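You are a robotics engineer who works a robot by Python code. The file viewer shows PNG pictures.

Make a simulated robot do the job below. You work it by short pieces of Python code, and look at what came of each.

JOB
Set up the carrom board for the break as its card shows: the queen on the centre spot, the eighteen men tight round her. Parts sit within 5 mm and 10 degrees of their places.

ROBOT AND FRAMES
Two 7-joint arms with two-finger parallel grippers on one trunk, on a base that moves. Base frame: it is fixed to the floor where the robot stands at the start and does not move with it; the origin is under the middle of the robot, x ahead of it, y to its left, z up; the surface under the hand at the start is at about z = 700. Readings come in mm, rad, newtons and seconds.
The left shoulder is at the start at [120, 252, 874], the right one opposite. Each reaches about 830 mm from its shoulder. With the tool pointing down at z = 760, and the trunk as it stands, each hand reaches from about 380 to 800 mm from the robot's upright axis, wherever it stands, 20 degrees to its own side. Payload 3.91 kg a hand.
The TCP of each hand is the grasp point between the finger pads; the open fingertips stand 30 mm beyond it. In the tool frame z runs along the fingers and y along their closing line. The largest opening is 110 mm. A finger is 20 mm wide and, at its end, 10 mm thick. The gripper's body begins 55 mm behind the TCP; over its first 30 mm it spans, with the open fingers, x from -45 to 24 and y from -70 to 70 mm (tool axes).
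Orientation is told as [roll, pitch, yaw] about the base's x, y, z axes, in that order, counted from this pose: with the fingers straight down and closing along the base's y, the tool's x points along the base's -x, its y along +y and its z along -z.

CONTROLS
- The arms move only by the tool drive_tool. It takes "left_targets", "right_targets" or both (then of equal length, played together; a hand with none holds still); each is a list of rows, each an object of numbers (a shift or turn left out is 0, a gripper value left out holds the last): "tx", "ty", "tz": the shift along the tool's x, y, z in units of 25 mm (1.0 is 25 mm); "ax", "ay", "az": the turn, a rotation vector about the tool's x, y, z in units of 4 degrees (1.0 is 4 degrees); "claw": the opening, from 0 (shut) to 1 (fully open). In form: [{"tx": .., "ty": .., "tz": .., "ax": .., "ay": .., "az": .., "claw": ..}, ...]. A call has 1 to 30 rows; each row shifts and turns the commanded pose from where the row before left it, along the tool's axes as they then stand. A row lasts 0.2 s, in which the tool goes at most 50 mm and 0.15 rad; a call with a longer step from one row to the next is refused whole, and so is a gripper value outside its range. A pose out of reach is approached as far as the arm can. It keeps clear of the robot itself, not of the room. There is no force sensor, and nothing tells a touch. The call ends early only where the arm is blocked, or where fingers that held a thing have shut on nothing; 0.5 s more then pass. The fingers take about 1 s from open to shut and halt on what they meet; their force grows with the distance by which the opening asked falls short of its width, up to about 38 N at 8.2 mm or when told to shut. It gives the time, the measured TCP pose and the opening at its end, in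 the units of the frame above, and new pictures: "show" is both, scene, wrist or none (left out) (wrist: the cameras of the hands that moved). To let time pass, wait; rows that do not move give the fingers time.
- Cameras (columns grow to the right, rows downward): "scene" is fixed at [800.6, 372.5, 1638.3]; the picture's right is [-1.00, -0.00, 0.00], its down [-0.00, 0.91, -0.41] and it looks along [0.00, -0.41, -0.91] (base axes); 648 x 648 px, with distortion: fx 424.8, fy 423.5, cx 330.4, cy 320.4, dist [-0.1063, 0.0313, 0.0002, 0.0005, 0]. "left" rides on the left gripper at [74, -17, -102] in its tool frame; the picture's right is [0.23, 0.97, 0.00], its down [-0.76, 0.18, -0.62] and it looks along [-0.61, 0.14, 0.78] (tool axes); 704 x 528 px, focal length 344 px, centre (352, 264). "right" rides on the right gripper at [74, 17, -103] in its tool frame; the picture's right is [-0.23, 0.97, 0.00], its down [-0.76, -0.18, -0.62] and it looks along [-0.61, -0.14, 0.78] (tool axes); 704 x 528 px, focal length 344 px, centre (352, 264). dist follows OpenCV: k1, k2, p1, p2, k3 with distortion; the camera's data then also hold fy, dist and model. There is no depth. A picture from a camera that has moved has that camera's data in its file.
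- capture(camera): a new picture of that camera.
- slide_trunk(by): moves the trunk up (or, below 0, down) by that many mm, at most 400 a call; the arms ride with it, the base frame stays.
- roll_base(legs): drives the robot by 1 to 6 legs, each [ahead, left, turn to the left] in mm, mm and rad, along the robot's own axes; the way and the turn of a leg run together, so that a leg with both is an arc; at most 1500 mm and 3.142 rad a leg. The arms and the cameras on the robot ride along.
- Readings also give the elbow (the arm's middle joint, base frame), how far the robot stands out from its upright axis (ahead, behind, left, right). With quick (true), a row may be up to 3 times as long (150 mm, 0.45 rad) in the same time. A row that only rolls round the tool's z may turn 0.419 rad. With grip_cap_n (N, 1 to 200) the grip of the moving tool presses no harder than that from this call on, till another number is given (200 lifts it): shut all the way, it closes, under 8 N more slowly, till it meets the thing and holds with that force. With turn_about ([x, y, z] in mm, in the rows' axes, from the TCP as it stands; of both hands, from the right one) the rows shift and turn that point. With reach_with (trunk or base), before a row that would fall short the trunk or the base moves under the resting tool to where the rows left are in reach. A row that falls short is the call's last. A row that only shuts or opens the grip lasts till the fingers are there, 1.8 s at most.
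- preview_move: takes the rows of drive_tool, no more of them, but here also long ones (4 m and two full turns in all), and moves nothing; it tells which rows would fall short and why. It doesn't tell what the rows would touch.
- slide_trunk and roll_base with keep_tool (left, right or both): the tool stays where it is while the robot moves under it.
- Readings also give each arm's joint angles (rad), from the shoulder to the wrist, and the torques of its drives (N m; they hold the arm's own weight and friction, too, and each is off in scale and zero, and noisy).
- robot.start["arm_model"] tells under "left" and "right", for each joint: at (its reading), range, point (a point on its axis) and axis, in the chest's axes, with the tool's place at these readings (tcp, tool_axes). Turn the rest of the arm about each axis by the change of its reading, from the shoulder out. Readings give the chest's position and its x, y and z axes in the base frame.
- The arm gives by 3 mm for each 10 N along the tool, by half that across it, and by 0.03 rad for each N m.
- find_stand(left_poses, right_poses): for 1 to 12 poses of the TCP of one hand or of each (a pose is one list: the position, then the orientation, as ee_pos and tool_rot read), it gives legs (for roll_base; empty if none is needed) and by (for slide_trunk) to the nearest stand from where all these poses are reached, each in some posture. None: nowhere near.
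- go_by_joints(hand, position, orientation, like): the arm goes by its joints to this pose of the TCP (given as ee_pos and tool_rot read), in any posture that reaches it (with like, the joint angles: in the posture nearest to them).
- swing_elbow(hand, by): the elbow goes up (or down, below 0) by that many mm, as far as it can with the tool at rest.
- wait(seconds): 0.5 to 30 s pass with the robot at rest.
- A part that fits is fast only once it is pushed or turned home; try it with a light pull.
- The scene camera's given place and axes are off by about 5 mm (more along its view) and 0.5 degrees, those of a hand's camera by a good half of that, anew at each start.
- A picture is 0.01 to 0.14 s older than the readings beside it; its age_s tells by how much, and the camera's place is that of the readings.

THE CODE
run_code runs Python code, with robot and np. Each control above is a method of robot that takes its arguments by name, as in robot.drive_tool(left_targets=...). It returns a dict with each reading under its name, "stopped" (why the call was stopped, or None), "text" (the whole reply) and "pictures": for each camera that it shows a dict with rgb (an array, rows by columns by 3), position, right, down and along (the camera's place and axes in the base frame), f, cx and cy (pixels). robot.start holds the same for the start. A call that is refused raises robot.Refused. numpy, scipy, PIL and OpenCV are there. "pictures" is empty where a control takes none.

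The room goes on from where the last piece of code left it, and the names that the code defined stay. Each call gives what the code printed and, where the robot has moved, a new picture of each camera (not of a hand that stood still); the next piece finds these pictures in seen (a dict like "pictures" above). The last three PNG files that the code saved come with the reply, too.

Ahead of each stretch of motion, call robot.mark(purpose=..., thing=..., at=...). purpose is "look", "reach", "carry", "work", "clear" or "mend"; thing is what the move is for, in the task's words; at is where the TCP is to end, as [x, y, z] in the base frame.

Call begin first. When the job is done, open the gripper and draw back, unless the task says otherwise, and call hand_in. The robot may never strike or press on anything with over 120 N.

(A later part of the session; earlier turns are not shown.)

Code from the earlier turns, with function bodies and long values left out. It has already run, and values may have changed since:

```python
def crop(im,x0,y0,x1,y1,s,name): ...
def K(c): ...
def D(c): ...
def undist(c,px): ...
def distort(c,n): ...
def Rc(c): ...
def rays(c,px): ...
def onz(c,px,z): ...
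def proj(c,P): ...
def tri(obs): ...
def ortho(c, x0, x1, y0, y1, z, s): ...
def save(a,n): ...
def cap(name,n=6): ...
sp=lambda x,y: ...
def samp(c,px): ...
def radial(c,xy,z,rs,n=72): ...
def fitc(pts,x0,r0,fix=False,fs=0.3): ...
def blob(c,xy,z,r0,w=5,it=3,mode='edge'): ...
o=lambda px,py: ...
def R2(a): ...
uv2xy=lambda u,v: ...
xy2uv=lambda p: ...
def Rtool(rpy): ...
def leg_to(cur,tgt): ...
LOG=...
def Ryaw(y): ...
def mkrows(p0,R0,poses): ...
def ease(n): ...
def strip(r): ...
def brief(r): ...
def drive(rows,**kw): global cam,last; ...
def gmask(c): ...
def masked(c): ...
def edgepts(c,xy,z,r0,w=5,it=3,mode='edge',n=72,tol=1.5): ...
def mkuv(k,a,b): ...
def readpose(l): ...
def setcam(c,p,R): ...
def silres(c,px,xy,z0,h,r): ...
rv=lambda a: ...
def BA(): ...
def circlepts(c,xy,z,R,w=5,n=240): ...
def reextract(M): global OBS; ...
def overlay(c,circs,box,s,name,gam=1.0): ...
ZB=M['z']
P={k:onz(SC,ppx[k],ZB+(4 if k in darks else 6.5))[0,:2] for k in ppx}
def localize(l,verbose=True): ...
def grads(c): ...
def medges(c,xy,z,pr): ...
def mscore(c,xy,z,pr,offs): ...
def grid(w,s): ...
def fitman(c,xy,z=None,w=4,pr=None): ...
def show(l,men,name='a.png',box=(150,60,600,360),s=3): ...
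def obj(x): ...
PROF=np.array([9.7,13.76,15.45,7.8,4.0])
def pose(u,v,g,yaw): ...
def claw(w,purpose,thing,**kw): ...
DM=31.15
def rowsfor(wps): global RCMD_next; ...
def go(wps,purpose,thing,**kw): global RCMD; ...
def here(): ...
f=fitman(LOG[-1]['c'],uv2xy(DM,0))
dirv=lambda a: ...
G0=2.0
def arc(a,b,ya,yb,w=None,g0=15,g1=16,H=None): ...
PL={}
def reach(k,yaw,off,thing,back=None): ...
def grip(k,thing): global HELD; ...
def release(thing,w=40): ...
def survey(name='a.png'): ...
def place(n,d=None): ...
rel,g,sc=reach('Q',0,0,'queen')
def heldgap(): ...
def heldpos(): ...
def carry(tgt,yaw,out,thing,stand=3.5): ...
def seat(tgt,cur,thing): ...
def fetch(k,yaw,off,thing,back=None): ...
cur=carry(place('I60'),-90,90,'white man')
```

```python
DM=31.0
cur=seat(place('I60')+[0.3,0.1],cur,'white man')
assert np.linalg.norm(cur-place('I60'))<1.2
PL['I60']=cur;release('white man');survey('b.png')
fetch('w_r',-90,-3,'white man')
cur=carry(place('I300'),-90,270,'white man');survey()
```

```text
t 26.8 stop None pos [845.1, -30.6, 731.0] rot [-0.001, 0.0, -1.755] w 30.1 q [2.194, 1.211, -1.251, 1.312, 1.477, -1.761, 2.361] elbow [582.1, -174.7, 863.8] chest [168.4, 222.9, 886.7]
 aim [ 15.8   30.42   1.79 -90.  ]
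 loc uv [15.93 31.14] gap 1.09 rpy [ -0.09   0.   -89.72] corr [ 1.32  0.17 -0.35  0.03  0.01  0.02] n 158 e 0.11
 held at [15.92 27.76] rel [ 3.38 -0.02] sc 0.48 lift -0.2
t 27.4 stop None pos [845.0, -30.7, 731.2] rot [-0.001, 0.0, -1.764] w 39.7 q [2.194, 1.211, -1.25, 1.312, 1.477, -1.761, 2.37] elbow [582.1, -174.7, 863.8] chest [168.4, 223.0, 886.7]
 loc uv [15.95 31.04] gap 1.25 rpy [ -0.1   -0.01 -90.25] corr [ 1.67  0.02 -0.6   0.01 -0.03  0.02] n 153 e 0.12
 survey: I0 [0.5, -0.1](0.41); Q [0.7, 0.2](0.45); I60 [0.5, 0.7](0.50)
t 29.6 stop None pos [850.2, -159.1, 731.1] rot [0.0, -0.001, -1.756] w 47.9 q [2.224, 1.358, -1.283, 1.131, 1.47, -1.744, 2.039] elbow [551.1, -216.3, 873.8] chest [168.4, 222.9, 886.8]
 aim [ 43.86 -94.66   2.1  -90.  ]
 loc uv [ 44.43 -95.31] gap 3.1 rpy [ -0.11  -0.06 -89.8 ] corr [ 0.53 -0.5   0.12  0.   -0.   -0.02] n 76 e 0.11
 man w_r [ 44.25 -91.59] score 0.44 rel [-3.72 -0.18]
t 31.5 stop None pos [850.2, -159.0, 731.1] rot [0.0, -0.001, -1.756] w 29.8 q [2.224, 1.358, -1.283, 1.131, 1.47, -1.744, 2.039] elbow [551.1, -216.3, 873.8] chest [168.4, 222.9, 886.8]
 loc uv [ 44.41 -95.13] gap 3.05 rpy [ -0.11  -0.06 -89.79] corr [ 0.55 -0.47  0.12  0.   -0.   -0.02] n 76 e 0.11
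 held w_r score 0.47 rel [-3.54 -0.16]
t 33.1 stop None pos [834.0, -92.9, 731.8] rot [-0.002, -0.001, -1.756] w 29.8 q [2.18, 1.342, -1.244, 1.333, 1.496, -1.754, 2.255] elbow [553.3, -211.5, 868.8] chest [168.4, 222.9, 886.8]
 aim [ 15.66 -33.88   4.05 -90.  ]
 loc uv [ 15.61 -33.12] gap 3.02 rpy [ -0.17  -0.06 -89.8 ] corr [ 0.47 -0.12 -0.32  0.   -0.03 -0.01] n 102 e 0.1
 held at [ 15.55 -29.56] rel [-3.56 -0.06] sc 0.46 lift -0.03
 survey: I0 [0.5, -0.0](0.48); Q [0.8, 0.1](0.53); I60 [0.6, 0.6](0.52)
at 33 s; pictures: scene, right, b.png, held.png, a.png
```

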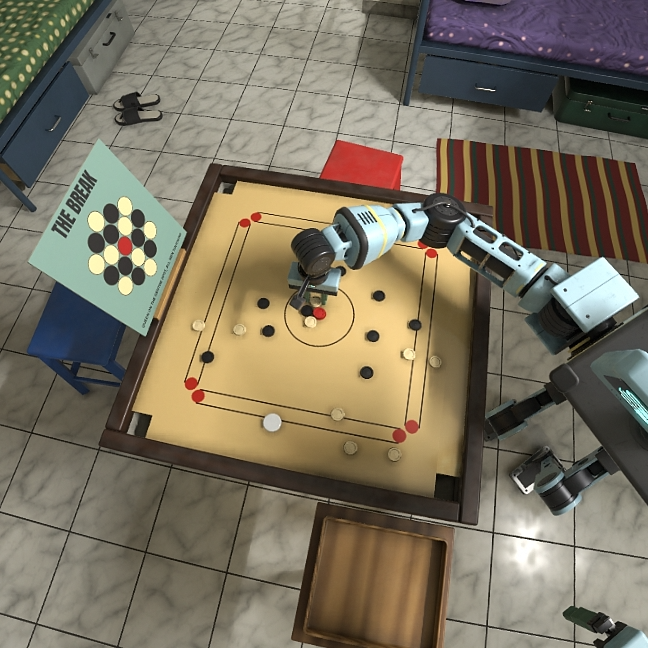

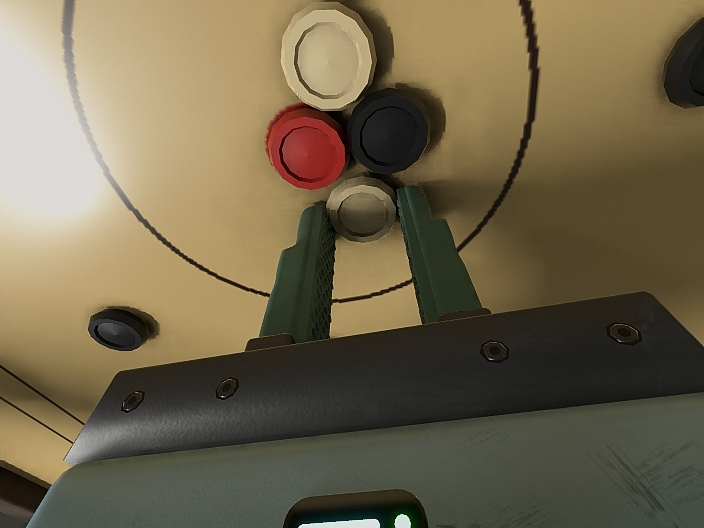

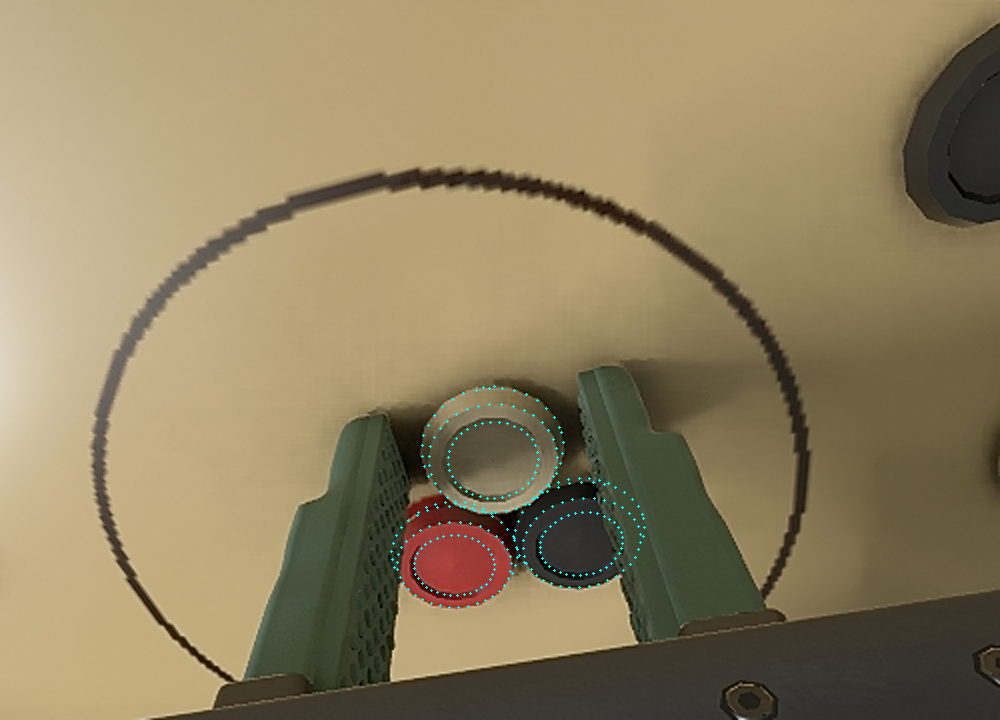

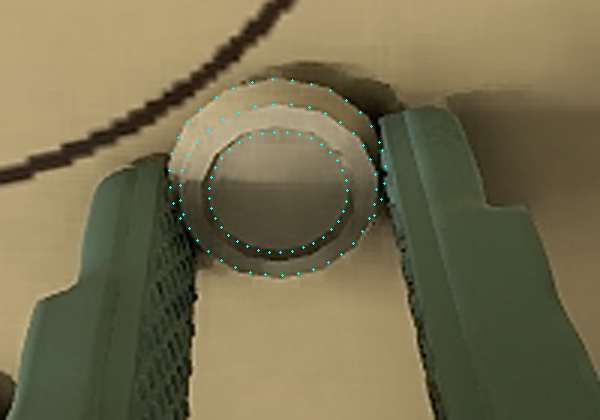

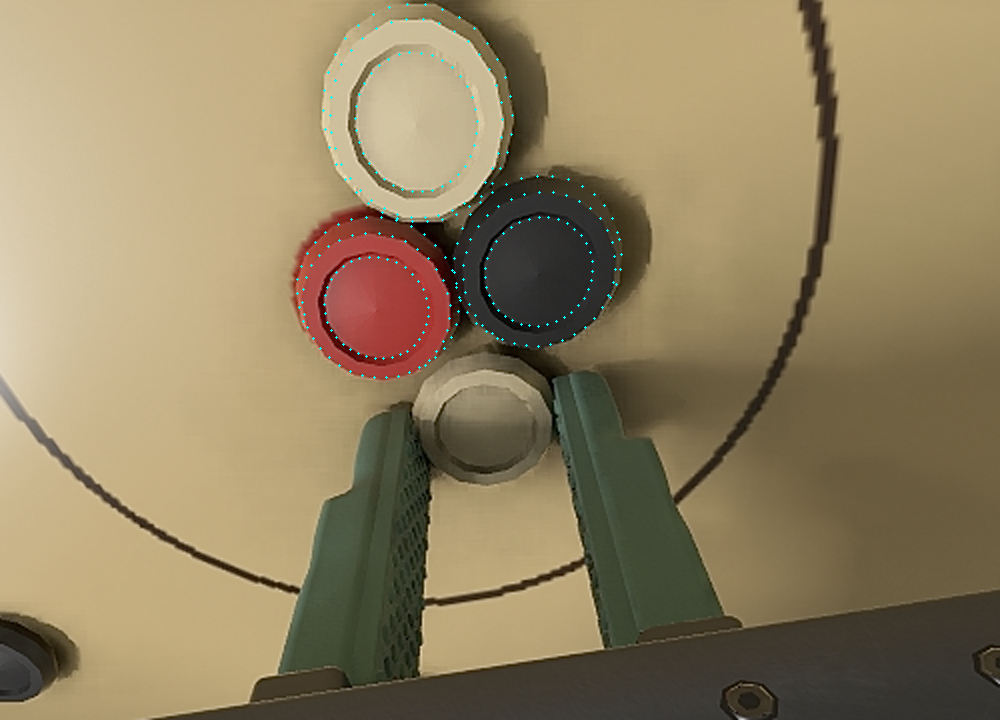

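```python
OFF=np.array([0.45,0.05])
def finish(n,cur,thing,name='a.png'):
    t=place(n)+OFF
    cur=seat(t,cur,thing)
    if np.linalg.norm(cur-t)>1.2: cur=seat(t,cur,thing)
    assert np.linalg.norm(cur-t)<1.5
    PL[n]=cur;release(thing);survey(name)
finish('I300',cur,'white man')
fetch('b_n',-55,3,'black man')
cur=carry(place('I120')+OFF,-30,150,'black man');finish('I120',cur,'black man','b.png')
fetch('b_nr',0,3,'black man')
cur=carry(place('I240')+OFF,30,210,'black man');finish('I240',cur,'black man')
```

```text
t 33.6 stop None pos [834.4, -91.2, 733.8] rot [-0.002, -0.001, -1.756] w 29.8 q [2.182, 1.335, -1.243, 1.33, 1.494, -1.758, 2.258] elbow [556.9, -209.4, 867.1] chest [168.4, 223.0, 886.8]
 aim [ 16.01 -30.35   3.55 -90.  ]
 loc uv [ 16.07 -30.58] gap 4.02 rpy [ -0.16  -0.06 -89.76] corr [ 1.16  0.28 -0.29  0.02 -0.06 -0.02] n 106 e 0.1
 held at [ 15.93 -27.14] rel [-3.44 -0.14] sc 0.48 lift 0.96
t 34.2 stop None pos [834.4, -91.1, 733.7] rot [0.003, -0.001, -1.762] w 39.8 q [2.18, 1.339, -1.241, 1.337, 1.492, -1.752, 2.267] elbow [555.9, -212.2, 869.0] chest [168.4, 222.9, 886.8]
 loc uv [ 16.1  -30.28] gap 4.11 rpy [  0.24  -0.04 -90.11] corr [ 0.96  0.35 -0.59  0.02 -0.06 -0.02] n 107 e 0.12
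 survey: I0 [0.3, 0.1](0.48); Q [0.7, 0.3](0.55); I60 [0.4, 0.9](0.51); I300 [1.2, 0.5](0.45)
t 36.5 stop None pos [694.0, 2.6, 731.0] rot [-0.002, -0.001, -1.15] w 47.9 q [2.084, 1.491, -1.18, 2.023, 1.627, -1.724, 2.204] elbow [519.8, -245.8, 873.1] chest [168.4, 223.0, 886.8]
 aim [-138.73   36.38    2.1   -55.  ]
 loc uv [-139.73   34.85] gap 1.29 rpy [ -0.1   -0.07 -55.05] corr [ 0.74  0.3  -0.12 -0.03  0.01  0.04] n 53 e 0.1
 man b_n [-137.51   34.44] score 0.45 rel [1.61 1.58]
t 38.6 stop None pos [694.3, 3.3, 730.4] rot [-0.002, -0.001, -1.15] w 28.6 q [2.084, 1.489, -1.178, 2.021, 1.625, -1.724, 2.203] elbow [519.8, -245.8, 873.1] chest [168.4, 222.9, 886.8]
 loc uv [-139.44   34.94] gap 1.41 rpy [ -0.09  -0.02 -55.1 ] corr [-0.04 -0.57 -0.14 -0.02  0.02 -0.04] n 50 e 0.1
 held b_n score 0.39 rel [ 1.66 -0.09]
t 40.5 stop None pos [810.9, -24.0, 732.0] rot [0.0, -0.003, -0.712] w 28.6 q [2.168, 1.297, -1.243, 1.508, 1.515, -1.752, 1.433] elbow [561.5, -200.0, 868.1] chest [168.8, 222.0, 888.6]
 aim [-19.48  29.56   2.41 -30.  ]
 loc uv [-19.64  30.53] gap 2.54 rpy [  0.05  -0.22 -30.01] corr [ 1.07 -0.36 -0.22  0.02 -0.03  0.01] n 158 e 0.1
 held at [-18.37  29.7 ] rel [ 1.52 -0.08] sc 0.38 lift 1.13
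t 41.0 stop None pos [814.1, -27.2, 730.9] rot [0.0, -0.003, -0.712] w 28.6 q [2.166, 1.297, -1.241, 1.494, 1.511, -1.752, 1.421] elbow [561.5, -200.0, 868.1] chest [168.8, 221.9, 888.6]
 aim [-16.33  27.73   1.91 -30.  ]
 loc uv [-16.39  27.79] gap 2.25 rpy [  0.03  -0.23 -30.06] corr [ 0.3  -0.57  0.24  0.06 -0.03  0.  ] n 162 e 0.1
 held at [-15.04  27.08] rel [1.53 0.06] sc 0.37 lift 0.84
t 41.6 stop None pos [814.1, -27.1, 730.9] rot [0.0, -0.003, -0.712] w 39.8 q [2.166, 1.295, -1.241, 1.494, 1.511, -1.752, 1.421] elbow [561.5, -200.0, 868.1] chest [168.8, 222.0, 888.6]
 loc uv [-16.39  27.79] gap 2.26 rpy [  0.03  -0.24 -30.06] corr [ 0.3  -0.61  0.25  0.06 -0.05  0.  ] n 153 e 0.11
 survey: I0 [0.1, -0.1](0.34); Q [0.8, -0.1](0.41); I60 [0.7, 0.4](0.35); I300 [2.0, 0.2](0.26); I120 [0.4, 0.2](0.47)
t 43.7 stop None pos [673.6, -107.1, 731.7] rot [0.003, -0.002, -0.187] w 47.7 q [2.192, 1.792, -1.319, 2.032, 1.655, -1.674, 0.953] elbow [433.0, -296.7, 888.9] chest [168.7, 223.4, 885.8]
 aim [-138.58  -75.15    2.1     0.  ]
 loc uv [-139.45  -76.28] gap 2.61 rpy [ 0.17 -0.07  0.12] corr [ 0.29  0.07  0.41  0.01 -0.01 -0.  ] n 32 e 0.11
 man b_nr [-136.33  -75.5 ] score 0.57 rel [3.12 0.78]
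t 45.6 stop None pos [675.8, -106.2, 731.5] rot [0.003, 0.0, -0.187] w 29.9 q [2.19, 1.791, -1.319, 2.028, 1.655, -1.674, 0.953] elbow [435.4, -296.0, 888.1] chest [168.7, 223.4, 885.8]
 loc uv [-138.34  -75.92] gap 2.19 rpy [ 0.17 -0.03  0.09] corr [-0.13 -0.25 -0.14  0.01  0.01 -0.01] n 39 e 0.1
 held b_nr score 0.46 rel [ 2.2  -0.05]
t 47.6 stop None pos [798.7, -84.0, 733.0] rot [0.005, 0.002, 0.333] w 29.9 q [2.129, 1.428, -1.213, 1.524, 1.541, -1.744, 0.276] elbow [532.4, -233.7, 871.9] chest [168.7, 223.4, 885.8]
 aim [-20.01 -29.6    3.33  30.  ]
 loc uv [-20.52 -30.31] gap 2.92 rpy [ 0.27  0.07 29.93] corr [ 0.26 -0.3  -0.54 -0.04  0.01 -0.01] n 146 e 0.11
 held at [-18.5  -29.23] rel [ 2.29 -0.08] sc 0.45 lift 0.58
t 48.2 stop None pos [803.2, -83.1, 732.3] rot [0.004, -0.001, 0.332] w 29.9 q [2.131, 1.415, -1.211, 1.504, 1.534, -1.745, 0.271] elbow [538.3, -230.6, 870.4] chest [168.8, 223.4, 885.8]
 aim [-17.08 -27.87   2.83  30.  ]
 loc uv [-16.72 -28.09] gap 2.86 rpy [ 0.25  0.   29.82] corr [-0.01  0.09 -0.19 -0.06  0.02  0.  ] n 151 e 0.1
 held at [-14.69 -27.01] rel [ 2.29 -0.08] sc 0.45 lift 0.53
t 48.7 stop None pos [803.1, -83.2, 732.4] rot [0.004, -0.001, 0.332] w 39.7 q [2.131, 1.415, -1.211, 1.504, 1.534, -1.745, 0.271] elbow [538.3, -230.6, 870.4] chest [168.7, 223.4, 885.8]
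 loc uv [-16.72 -28.15] gap 2.98 rpy [ 0.25 -0.01 29.82] corr [ 0.01  0.13 -0.18 -0.05  0.02  0.  ] n 146 e 0.1
 survey: I0 [0.6, -0.3](0.36); Q [0.8, -0.3](0.29); I300 [1.4, 0.1](0.42); I240 [0.6, -0.1](0.47)
at 49 s; pictures: scene, right, b.png, held.png, a.png
```

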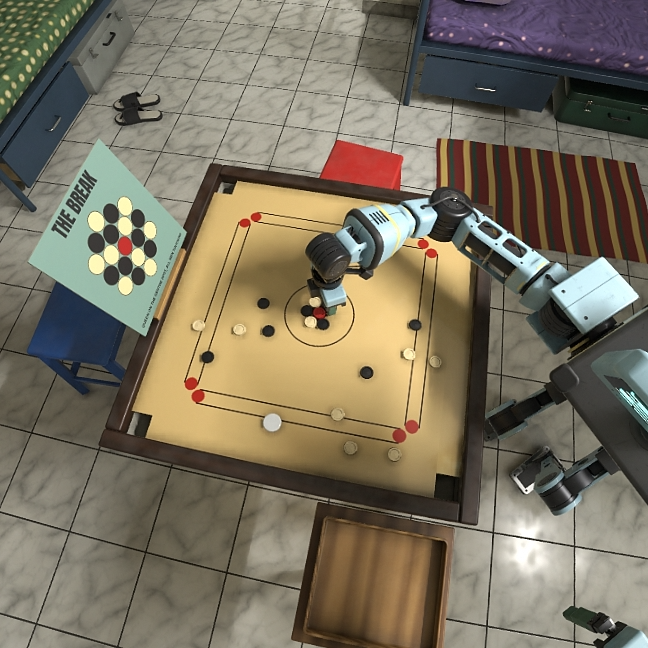

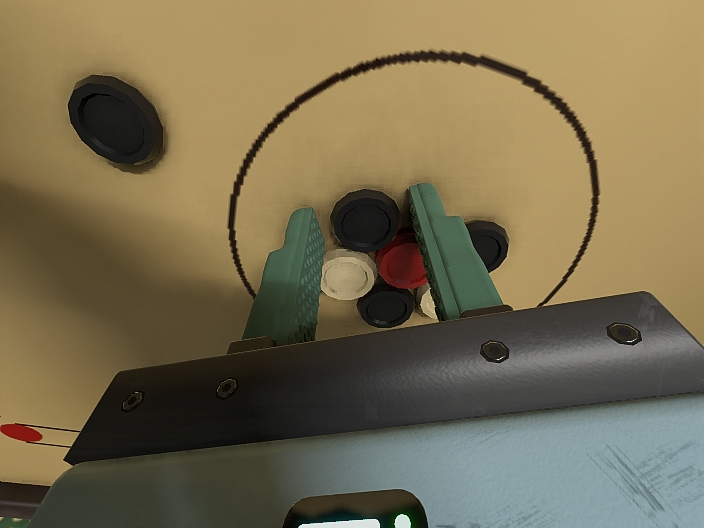

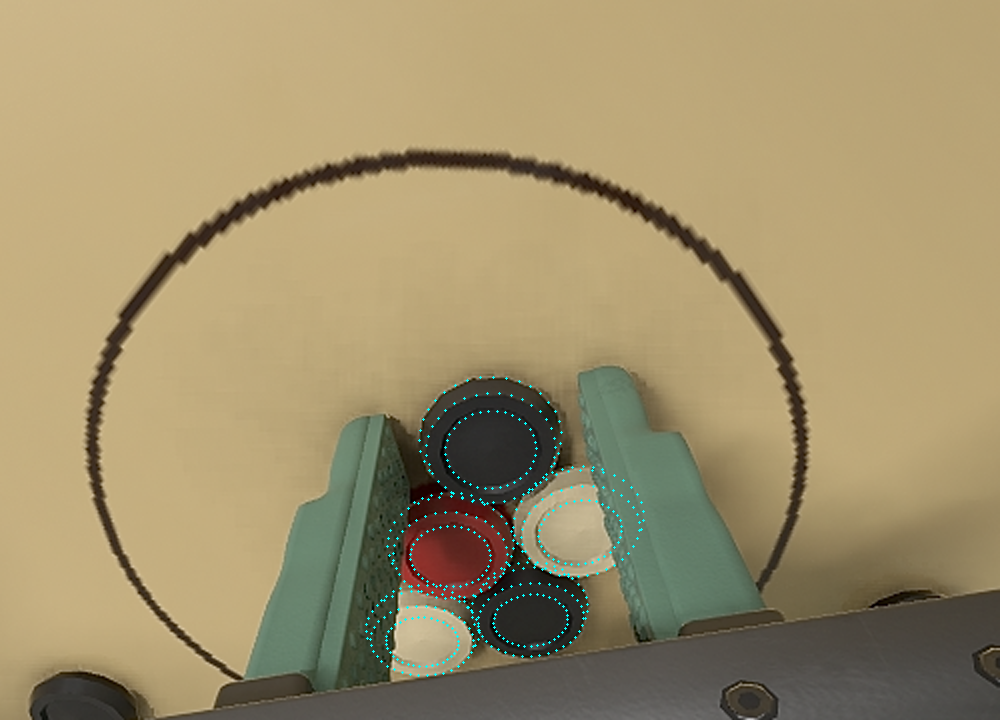

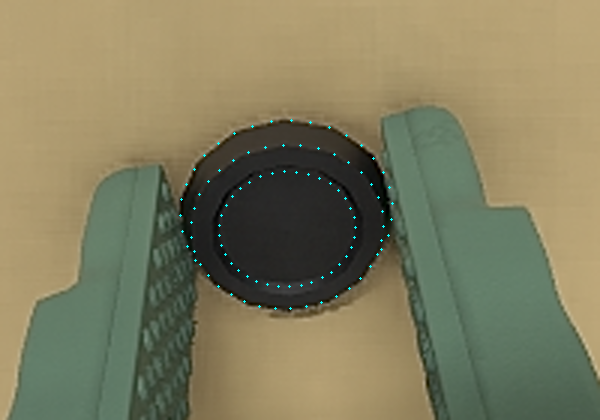

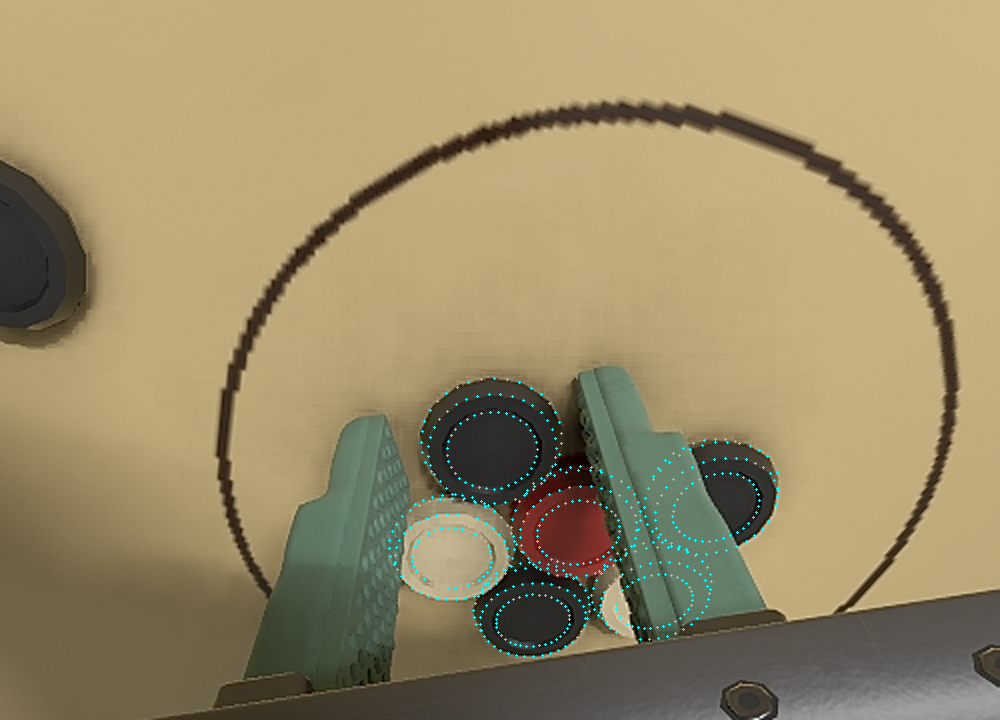

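```python
def carry(tgt,yaw,out,thing,stand=3.5,lift=1.0):
    h=here();t=np.array(tgt)-R2(np.radians(yaw))@HELD['rel'];o=dirv(out);g=heldgap()
    a=t+o*(stand+4);b=t+o*(stand+1);c_=t+o*stand
    go([(h[0],h[1],17,h[3],None)]+arc(h[:2],a,h[3],yaw,None,g0=17,g1=18)+[(b[0],b[1],g+5,yaw,None),(c_[0],c_[1],g+lift,yaw,None)],'carry',thing)
    return heldpos()
fetch('w_n',10,3,'white man')
cur=carry(place('I180')+OFF,0,180,'white man',stand=12.5-abs(HELD['rel'][0]),lift=0.5)
PL['I180']=cur;release('white man');survey()
```

```text
t 51.3 stop None pos [608.6, 47.9, 731.5] rot [-0.006, -0.004, -0.009] w 47.7 q [2.112, 1.475, -1.196, 2.33, 1.674, -1.714, 1.391] elbow [520.7, -243.8, 874.5] chest [167.8, 221.9, 891.1]
 aim [-230.82   63.23    2.1    10.  ]
 loc uv [-232.24   63.81] gap 2.23 rpy [-0.31 -0.26 10.22] corr [0. 0. 0. 0. 0. 0.] n 0 e 0
 man w_n [-227.48   64.43] score 0.38 rel [ 4.79 -0.22]
t 53.2 stop None pos [608.8, 48.1, 731.3] rot [-0.004, -0.004, -0.009] w 29.8 q [2.112, 1.473, -1.197, 2.33, 1.672, -1.714, 1.391] elbow [520.7, -243.8, 874.5] chest [167.8, 221.9, 891.0]
 loc uv [-232.09   64.09] gap 2.03 rpy [-0.24 -0.25 10.22] corr [0. 0. 0. 0. 0. 0.] n 0 e 0
 held w_n score 0.36 rel [ 4.69 -0.06]
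t 55.6 stop None pos [783.4, -50.0, 730.8] rot [-0.003, 0.0, -0.186] w 29.8 q [2.175, 1.414, -1.269, 1.628, 1.559, -1.737, 0.916] elbow [535.6, -227.1, 872.6] chest [169.6, 223.5, 886.0]
 aim [-43.05   0.11   2.74   0.  ]
 loc uv [-42.63   0.05] gap 2.25 rpy [-0.15  0.04  0.18] corr [ 0.59 -0.02 -0.24  0.03  0.02  0.  ] n 146 e 0.1
 held at [-37.83  -0.09] rel [ 4.81 -0.14] sc 0.42 lift 0.01
t 56.2 stop None pos [783.4, -50.0, 730.8] rot [-0.003, 0.0, -0.186] w 40.3 q [2.175, 1.414, -1.269, 1.628, 1.557, -1.737, 0.916] elbow [540.9, -227.7, 874.4] chest [169.6, 223.6, 886.0]
 loc uv [-42.7   -0.01] gap 2.26 rpy [-0.15  0.04  0.18] corr [ 0.55 -0.05 -0.24  0.03  0.02  0.  ] n 139 e 0.11
 survey: Q [0.6, -0.2](0.40); I300 [1.1, 0.1](0.27); I180 [-7.3, 0.0](0.42)
at 56 s; pictures: scene, right, held.png, a.png
```

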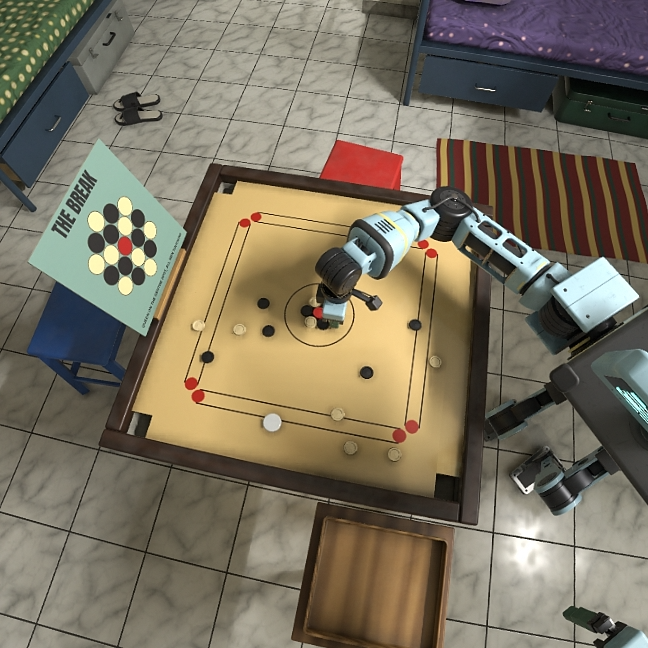

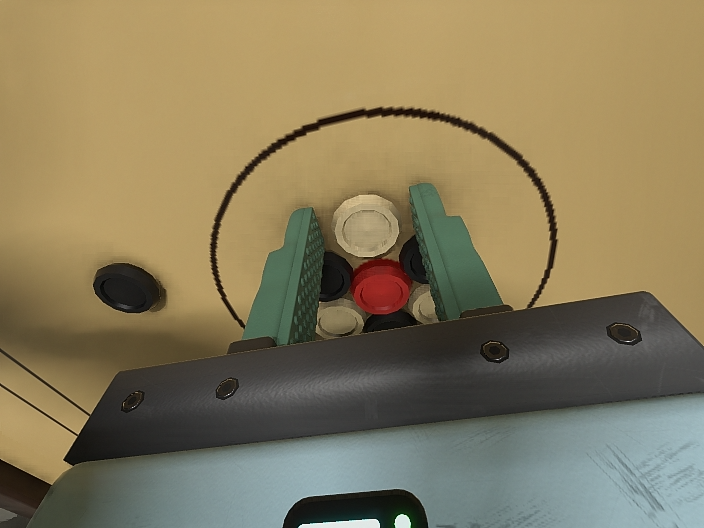

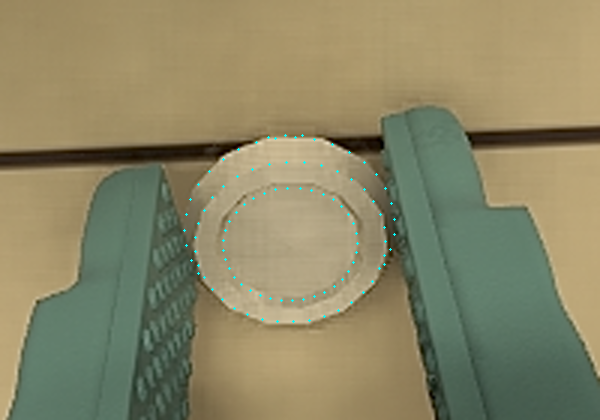

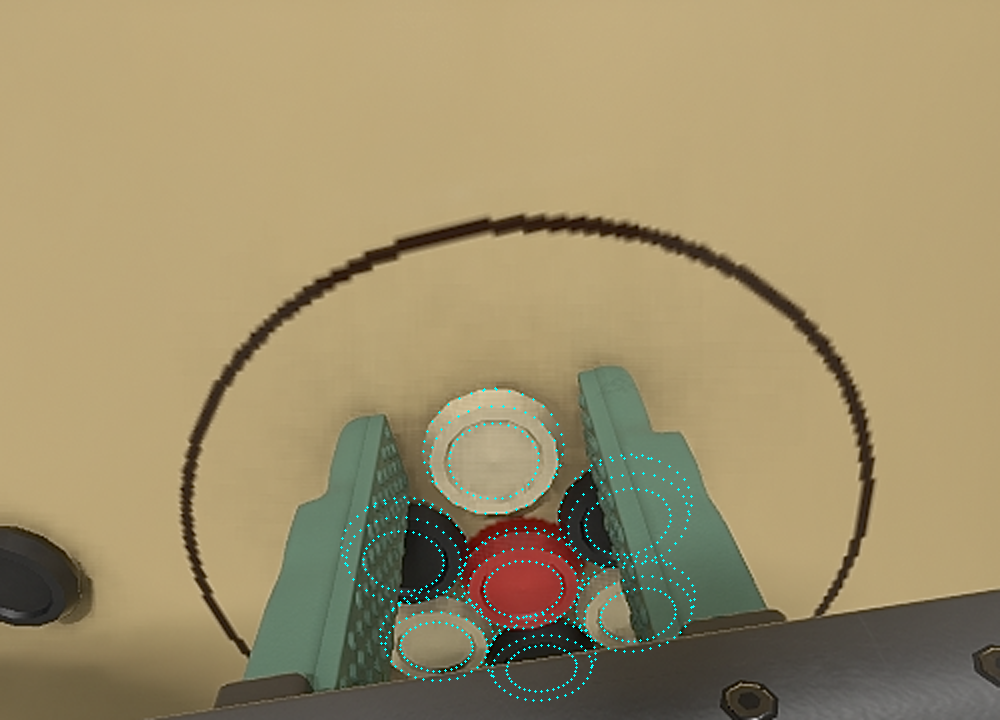

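```python
_mk=mkrows
def mkrows(p0,R0,poses): return [{k:round(v,5) for k,v in r.items()} for r in _mk(p0,R0,poses)]
VOFF=23.2
def push1(n,out,thing,short=2.2):
    h=here();o=dirv(out);t=place(n)+OFF;cur=PL[n];y=h[3];g=2.3
    a=cur+o*25;b=cur+o*28;c_=cur+o*(VOFF+0.3);d=t+o*(VOFF+short)
    go([(a[0],a[1],g,y,None),(b[0],b[1],g,y,None),(b[0],b[1],g,y,16),(c_[0],c_[1],g,y,None),tuple((c_+d)/2)+(g,y,None),(d[0],d[1],g,y,None)],'work',thing)
    return pushed(n,out)
def pushed(n,out):
    h=here();xy,sc=fitman(LOG[-1]['c'],uv2xy(*(h[:2]-dirv(out)*VOFF)),w=2.4);PL[n]=xy2uv(xy)
    print(' pushed',n,(PL[n]-place(n)).round(2),'rel',(R2(-np.radians(out+180))@(PL[n]-h[:2])).round(2),round(sc,2));return PL[n]
push1('I180',180,'white man');survey()
crop(cam['rgb'].astype(np.uint8),280,170,470,350,5,'b.png')
```

```text
t 59.3 stop None pos [769.4, -47.2, 731.3] rot [-0.001, 0.0, -0.191] w 15.7 q [2.161, 1.442, -1.257, 1.689, 1.569, -1.735, 0.958] elbow [529.6, -238.2, 871.1] chest [169.7, 223.6, 886.0]
 aim [-55.95   0.05   2.3    0.  ]
 loc uv [-55.74  -0.13] gap 2.28 rpy [-0.12  0.05 -0.17] corr [ 0.37 -0.73  0.07 -0.03  0.05 -0.02] n 136 e 0.11
 pushed I180 [-1.88 -0.5 ] rel [22.86 -0.37] 0.24
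 survey:
at 59 s; pictures: scene, right, a.png, b.png
```

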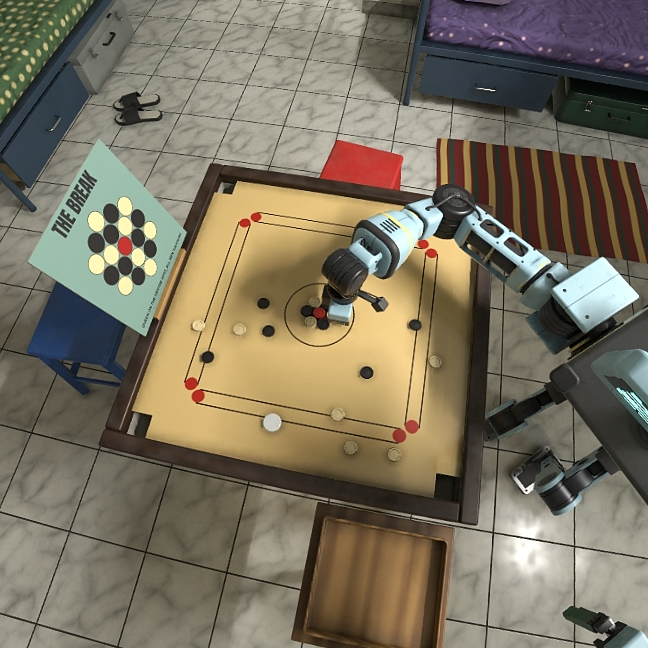

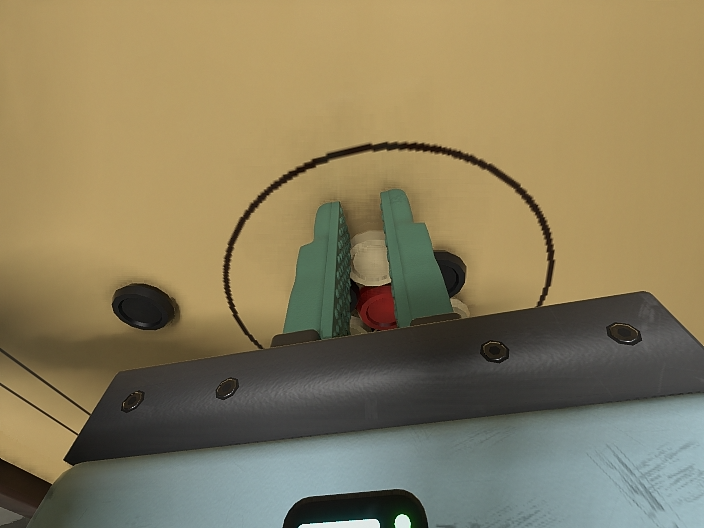

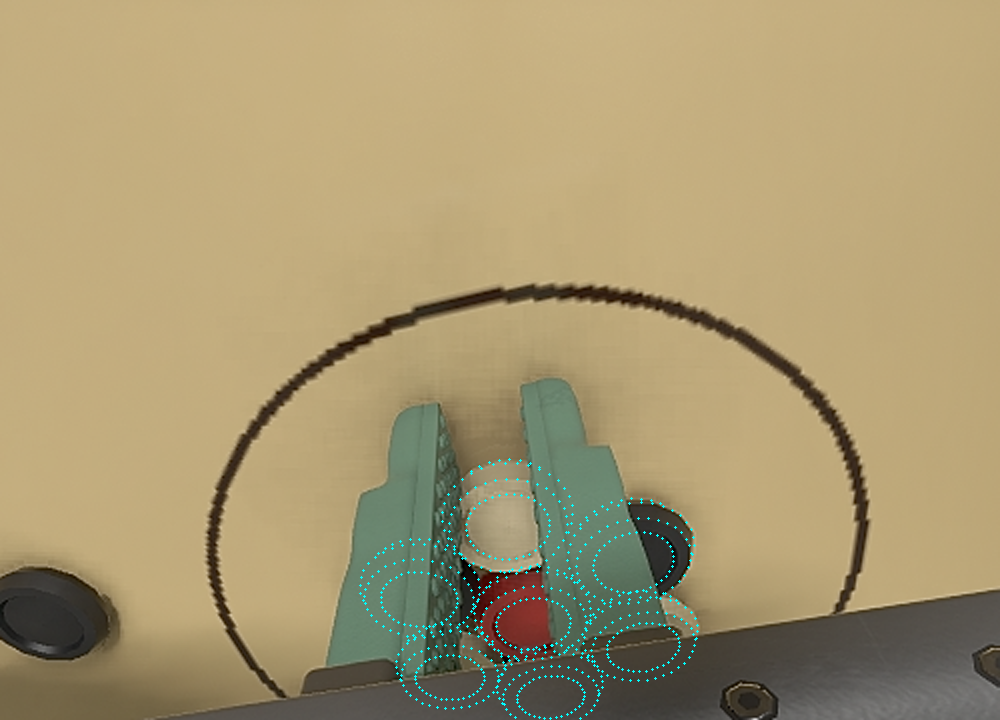

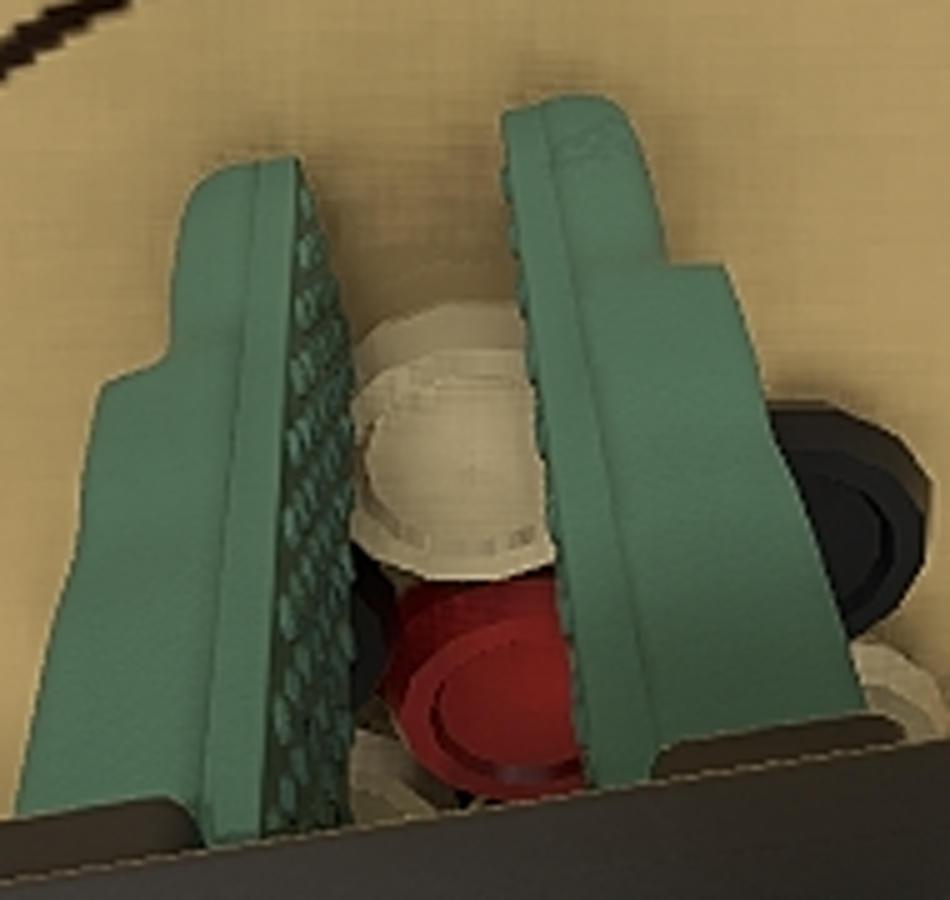

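```python
VOFF=22.9
def push2(n,out,thing,extra=0.0):
    h=here();o=dirv(out);t=place(n)+OFF
    d=t-PL[n];along=d@o-extra;lat=(t-h[:2])-((t-h[:2])@o)*o
    q=h[:2]+o*along+lat
    go([(q[0],q[1],2.3,h[3],None)],'work',thing);return pushed(n,out)
push2('I180',180,'white man')
fetch('b_nl',-15,3,'black man',back=dirv(180)*6)
cur=carry(place('E150')+OFF,-30,150,'black man');survey('c.png');finish('E150',cur,'black man','b.png')
fetch('b_nn',0,3,'black man')
cur=carry(place('E210')+OFF,30,210,'black man');finish('E210',cur,'black man')
```

```text
t 59.8 stop None pos [773.0, -46.8, 732.9] rot [-0.001, 0.0, -0.191] w 15.7 q [2.161, 1.436, -1.257, 1.681, 1.567, -1.735, 0.953] elbow [533.4, -233.7, 872.2] chest [169.7, 223.6, 886.0]
 aim [-53.41   0.05   2.3    0.  ]
 loc uv [-53.78   0.28] gap 2.26 rpy [-0.1   0.06 -0.13] corr [-0.02 -0.18 -0.86 -0.04  0.06 -0.  ] n 138 e 0.11
 pushed I180 [-0.04  0.05] rel [22.74 -0.23] 0.24
t 62.1 stop None pos [712.8, 93.3, 731.4] rot [0.0, 0.0, -0.456] w 47.7 q [2.192, 1.218, -1.274, 1.92, 1.592, -1.754, 1.672] elbow [579.7, -181.4, 862.7] chest [168.3, 223.0, 886.0]
 aim [-139.24  127.15    2.1   -15.  ]
 loc uv [-138.66  127.62] gap 2.37 rpy [  0.    -0.05 -15.25] corr [0. 0. 0. 0. 0. 0.] n 0 e 0
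 man b_nl [-136.68  126.51] score 0.5 rel [ 2.2  -0.55]
t 64.0 stop None pos [712.6, 92.6, 731.7] rot [0.002, -0.001, -0.45] w 29.9 q [2.192, 1.218, -1.272, 1.918, 1.592, -1.758, 1.667] elbow [579.7, -181.4, 862.7] chest [168.3, 223.0, 886.0]
 loc uv [-139.07  126.72] gap 2.29 rpy [  0.1   -0.03 -14.97] corr [0. 0. 0. 0. 0. 0.] n 0 e 0
 held b_nl score 0.39 rel [ 1.73 -0.11]
t 66.0 stop None pos [781.7, -19.1, 733.8] rot [0.004, 0.001, -0.711] w 29.9 q [2.173, 1.36, -1.258, 1.649, 1.555, -1.744, 1.515] elbow [552.9, -217.2, 869.8] chest [168.5, 223.1, 887.3]
 aim [-50.52  29.61   3.4  -30.  ]
 loc uv [-49.51  30.16] gap 3.77 rpy [  0.22   0.03 -29.88] corr [ 0.06  0.07 -0.59 -0.06  0.03  0.  ] n 134 e 0.1
 held at [-48.07  29.2 ] rel [ 1.73 -0.11] sc 0.38 lift 1.37
 survey: Q [0.7, -0.2](0.37); I180 [0.3, 0.3](0.36)
t 66.7 stop None pos [783.5, -21.2, 731.3] rot [0.004, 0.001, -0.711] w 29.9 q [2.169, 1.361, -1.258, 1.641, 1.553, -1.74, 1.504] elbow [548.1, -216.6, 868.3] chest [168.4, 223.1, 887.3]
 aim [-47.49  27.86   2.9  -30.  ]
 loc uv [-47.45  27.73] gap 2.63 rpy [  0.17   0.   -29.9 ] corr [ 0.59 -0.67 -0.12 -0.05  0.01 -0.  ] n 136 e 0.11
 held at [-45.91  26.79] rel [ 1.81 -0.05] sc 0.4 lift 0.24
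t 67.2 stop None pos [783.5, -21.2, 731.3] rot [0.004, 0.001, -0.711] w 40.1 q [2.169, 1.361, -1.258, 1.641, 1.553, -1.74, 1.504] elbow [548.1, -216.6, 868.3] chest [168.5, 223.1, 887.3]
 loc uv [-47.27  27.65] gap 2.64 rpy [  0.16  -0.01 -29.9 ] corr [ 0.74 -0.73 -0.11 -0.08  0.   -0.  ] n 129 e 0.11
 survey: Q [0.7, -0.2](0.38); I120 [0.5, -0.1](0.27); I240 [2.2, 0.0](0.26); I180 [0.2, 0.2](0.43); E150 [0.8, -0.0](0.47)
t 69.6 stop None pos [590.5, -27.4, 732.0] rot [0.0, 0.003, -0.184] w 48.0 q [2.197, 1.772, -1.283, 2.396, 1.717, -1.672, 1.342] elbow [439.7, -297.4, 887.7] chest [168.6, 223.2, 886.8]
 aim [-236.24  -14.1     2.1     0.  ]
 loc uv [-237.34  -13.3 ] gap 2.07 rpy [0.01 0.15 0.26] corr [0. 0. 0. 0. 0. 0.] n 0 e 0
 man b_nn [-233.43  -13.12] score 0.55 rel [3.91 0.18]
t 71.7 stop None pos [590.5, -27.5, 732.0] rot [0.0, 0.003, -0.184] w 29.4 q [2.197, 1.772, -1.283, 2.396, 1.717, -1.672, 1.342] elbow [439.7, -297.4, 887.7] chest [168.6, 223.2, 886.8]
 loc uv [-237.39  -13.36] gap 2.06 rpy [0.01 0.16 0.26] corr [0. 0. 0. 0. 0. 0.] n 0 e 0
 held b_nn score 0.43 rel [ 4.02 -0.06]
t 74.2 stop None pos [768.2, -78.9, 732.7] rot [0.005, 0.0, 0.335] w 29.4 q [2.105, 1.504, -1.203, 1.676, 1.576, -1.73, 0.356] elbow [514.6, -249.1, 871.4] chest [168.6, 223.2, 886.9]
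 aim [-52.59 -30.5    3.26  30.  ]
 loc uv [-52.16 -31.85] gap 3.63 rpy [ 0.19  0.   30.  ] corr [ 0.05 -0.57 -0.01 -0.06 -0.   -0.02] n 130 e 0.11
 held at [-48.54 -29.97] rel [ 4.08 -0.19] sc 0.43 lift 1.37
t 74.9 stop None pos [771.5, -75.3, 730.6] rot [0.005, 0.0, 0.335] w 29.4 q [2.103, 1.491, -1.203, 1.663, 1.571, -1.73, 0.356] elbow [516.7, -245.6, 872.5] chest [168.6, 223.2, 886.8]
 aim [-49.68 -28.67   2.76  30.  ]
 loc uv [-49.32 -28.57] gap 2.31 rpy [ 0.18 -0.01 30.04] corr [ 0.29 -0.55  0.25 -0.07 -0.02 -0.02] n 133 e 0.1
 held at [-45.69 -26.69] rel [ 4.08 -0.19] sc 0.43 lift 0.05
t 75.4 stop None pos [771.5, -75.2, 730.6] rot [0.005, 0.0, 0.335] w 40.2 q [2.103, 1.491, -1.203, 1.663, 1.571, -1.73, 0.356] elbow [516.7, -245.6, 872.5] chest [168.6, 223.2, 886.8]
 loc uv [-49.26 -28.45] gap 2.33 rpy [ 0.18 -0.01 30.04] corr [ 0.32 -0.49  0.27 -0.07 -0.01 -0.01] n 129 e 0.1
 survey: Q [0.7, -0.3](0.35); I300 [1.0, -0.2](0.25); I240 [0.6, -0.1](0.36); I180 [0.4, 0.4](0.34); E210 [0.9, 0.4](0.47)
at 75 s; pictures: scene, right, b.png, held.png, a.png
```

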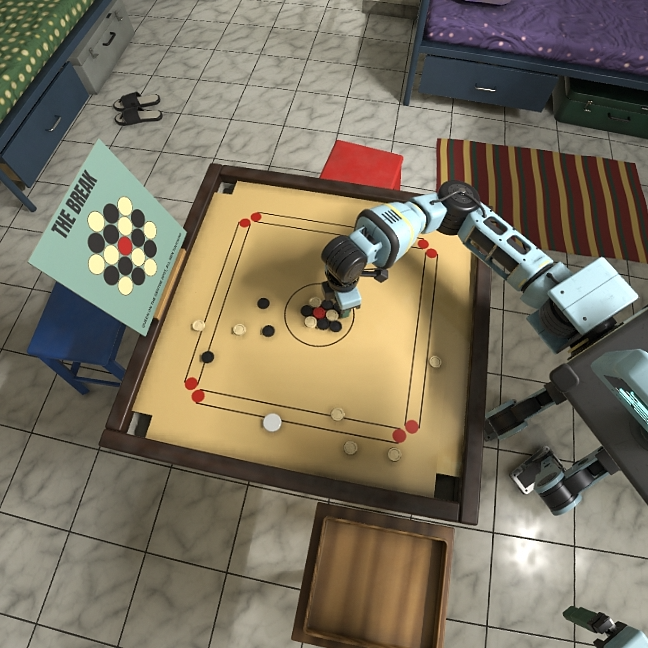

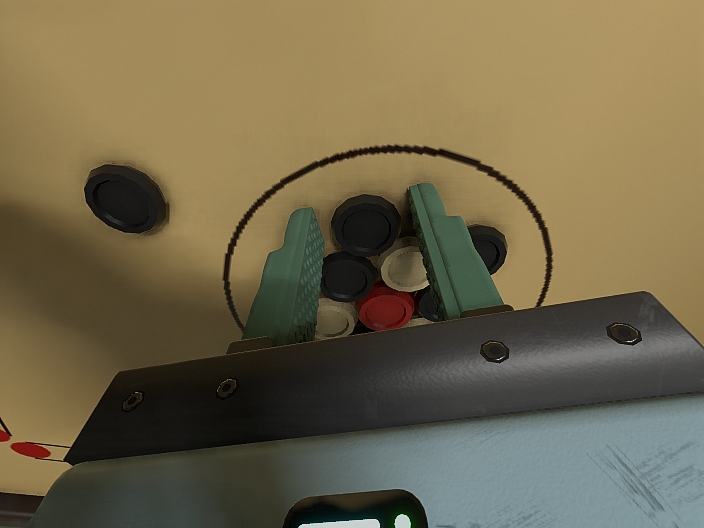

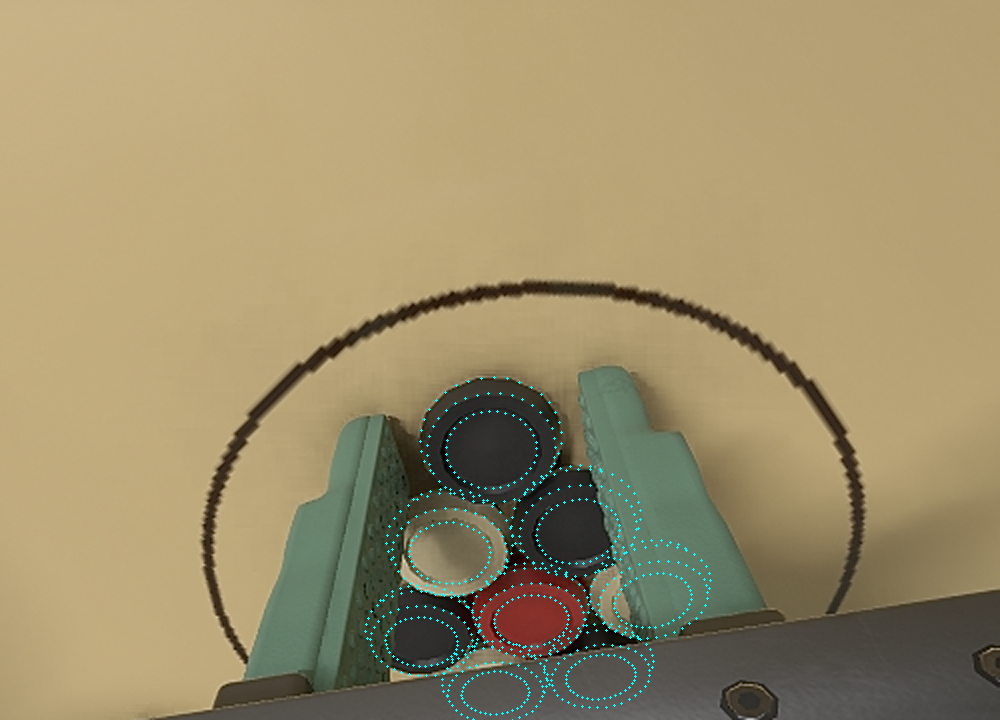

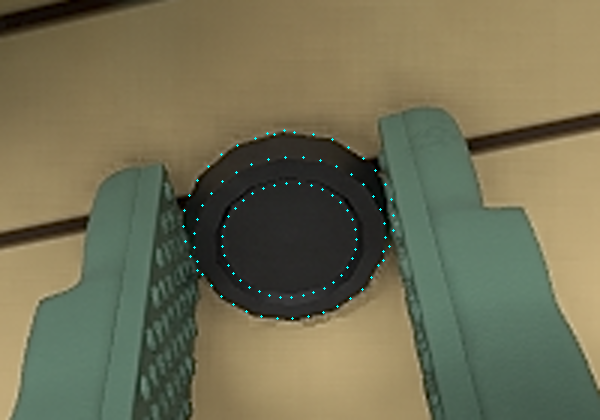

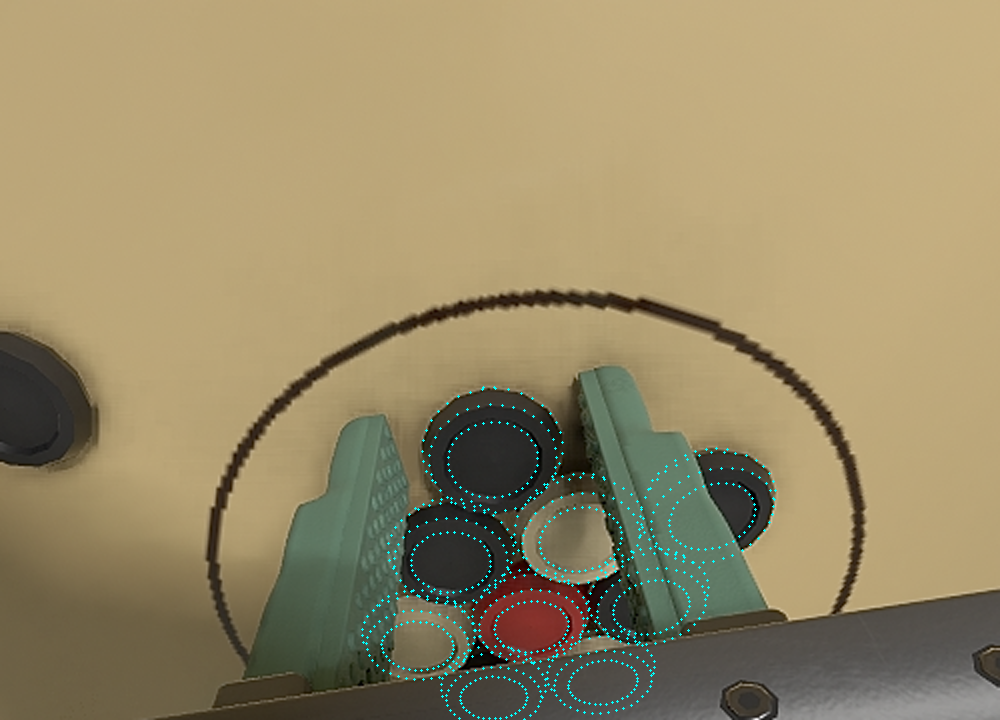

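```python
fetch('b_r',60,3,'black man')
cur=carry(place('E270')+OFF,90,270,'black man');finish('E270',cur,'black man')
def pv(k,yaw,off=3):
    h=here();t=xy2uv(P[k])-off*dirv(yaw)
    wps=[(h[0],h[1],max(15,h[2]),h[3],None)]+arc(h[:2],t,h[3],yaw,48,g0=max(15,h[2]))+[(t[0],t[1],6,yaw,None),(t[0],t[1],G0+0.1,yaw,None)]
    print(k,yaw,len(wps),robot.preview_move(right_targets=rowsfor(wps))['text'])
pv('w_nn',60);pv('w_nn',30);pv('w_l3',30)
```

```text
t 77.3 stop None pos [770.3, -179.1, 730.6] rot [0.006, 0.001, 0.853] w 48.3 q [2.046, 1.637, -1.182, 1.524, 1.587, -1.695, -0.442] elbow [482.5, -274.5, 882.4] chest [168.5, 223.2, 886.8]
 aim [ -30.41 -128.62    2.1    60.  ]
 loc uv [ -31.11 -129.56] gap 1.47 rpy [ 0.31  0.07 59.65] corr [ 0.3  -0.39 -0.15 -0.    0.   -0.03] n 50 e 0.1
 man b_r [ -28.76 -126.3 ] score 0.46 rel [ 4.   -0.41]
t 79.4 stop None pos [770.4, -178.8, 730.3] rot [0.0, -0.003, 0.855] w 29.0 q [2.044, 1.642, -1.182, 1.531, 1.587, -1.686, -0.438] elbow [480.1, -275.8, 882.7] chest [168.6, 223.2, 886.8]
 loc uv [ -30.67 -129.02] gap 0.77 rpy [ 0.04 -0.24 59.73] corr [ 0.99 -0.62 -0.17 -0.   -0.   -0.07] n 51 e 0.12
 held b_r score 0.5 rel [ 3.32 -0.16]
t 81.3 stop None pos [813.8, -116.4, 732.9] rot [0.003, 0.003, 1.379] w 29.0 q [2.033, 1.422, -1.093, 1.41, 1.497, -1.766, -0.888] elbow [530.9, -234.4, 865.6] chest [168.5, 223.2, 886.8]
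 aim [  0.29 -60.46   1.77  90.  ]
 loc uv [  0.31 -60.49] gap 2.74 rpy [ 0.18  0.28 89.9 ] corr [ 0.8  -0.66 -0.61 -0.07  0.03 -0.03] n 130 e 0.11
 held at [  0.37 -57.18] rel [ 3.3  -0.06] sc 0.45 lift 1.97
t 81.8 stop None pos [813.2, -113.9, 730.9] rot [0.003, 0.003, 1.378] w 29.0 q [2.032, 1.417, -1.093, 1.412, 1.496, -1.765, -0.881] elbow [535.2, -226.9, 865.6] chest [168.7, 223.3, 886.8]
 aim [  0.39 -56.94   1.27  90.  ]
 loc uv [  0.56 -57.32] gap 1.7 rpy [ 0.19  0.19 89.81] corr [ 2.02 -0.16  0.33 -0.06 -0.02 -0.05] n 132 e 0.11
 held at [  0.62 -54.02] rel [ 3.3  -0.06] sc 0.44 lift 0.94
t 82.4 stop None pos [813.2, -113.5, 730.9] rot [0.003, 0.003, 1.378] w 39.7 q [2.032, 1.415, -1.091, 1.412, 1.496, -1.766, -0.881] elbow [535.2, -226.9, 865.6] chest [168.6, 223.2, 886.8]
 loc uv [  0.51 -56.83] gap 1.64 rpy [ 0.18  0.19 89.81] corr [ 2.06 -0.07  0.27 -0.06 -0.04 -0.05] n 128 e 0.11
 survey: I0 [-1.0, -3.4](0.25); Q [0.8, -0.3](0.38); I300 [1.4, -0.0](0.50); I240 [0.9, 0.4](0.32); I180 [0.4, 0.4](0.24); E210 [1.2, 0.1](0.33); E270 [0.8, 0.0](0.45)
w_nn 60 13 every row is in reach
w_nn 30 13 right hand would fall short: row 13 (row 13: joint 4 at its end (1 is at the shoulder); short by 5.0 mm and 0.0 rad; the last pose is in reach with the trunk moved by -50.0 mm; with reach_with the robot looks for a place from which the rows are in reach)
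w_l3 30 15 every row is in reach
at 82 s; pictures: scene, right, held.png, a.png
```

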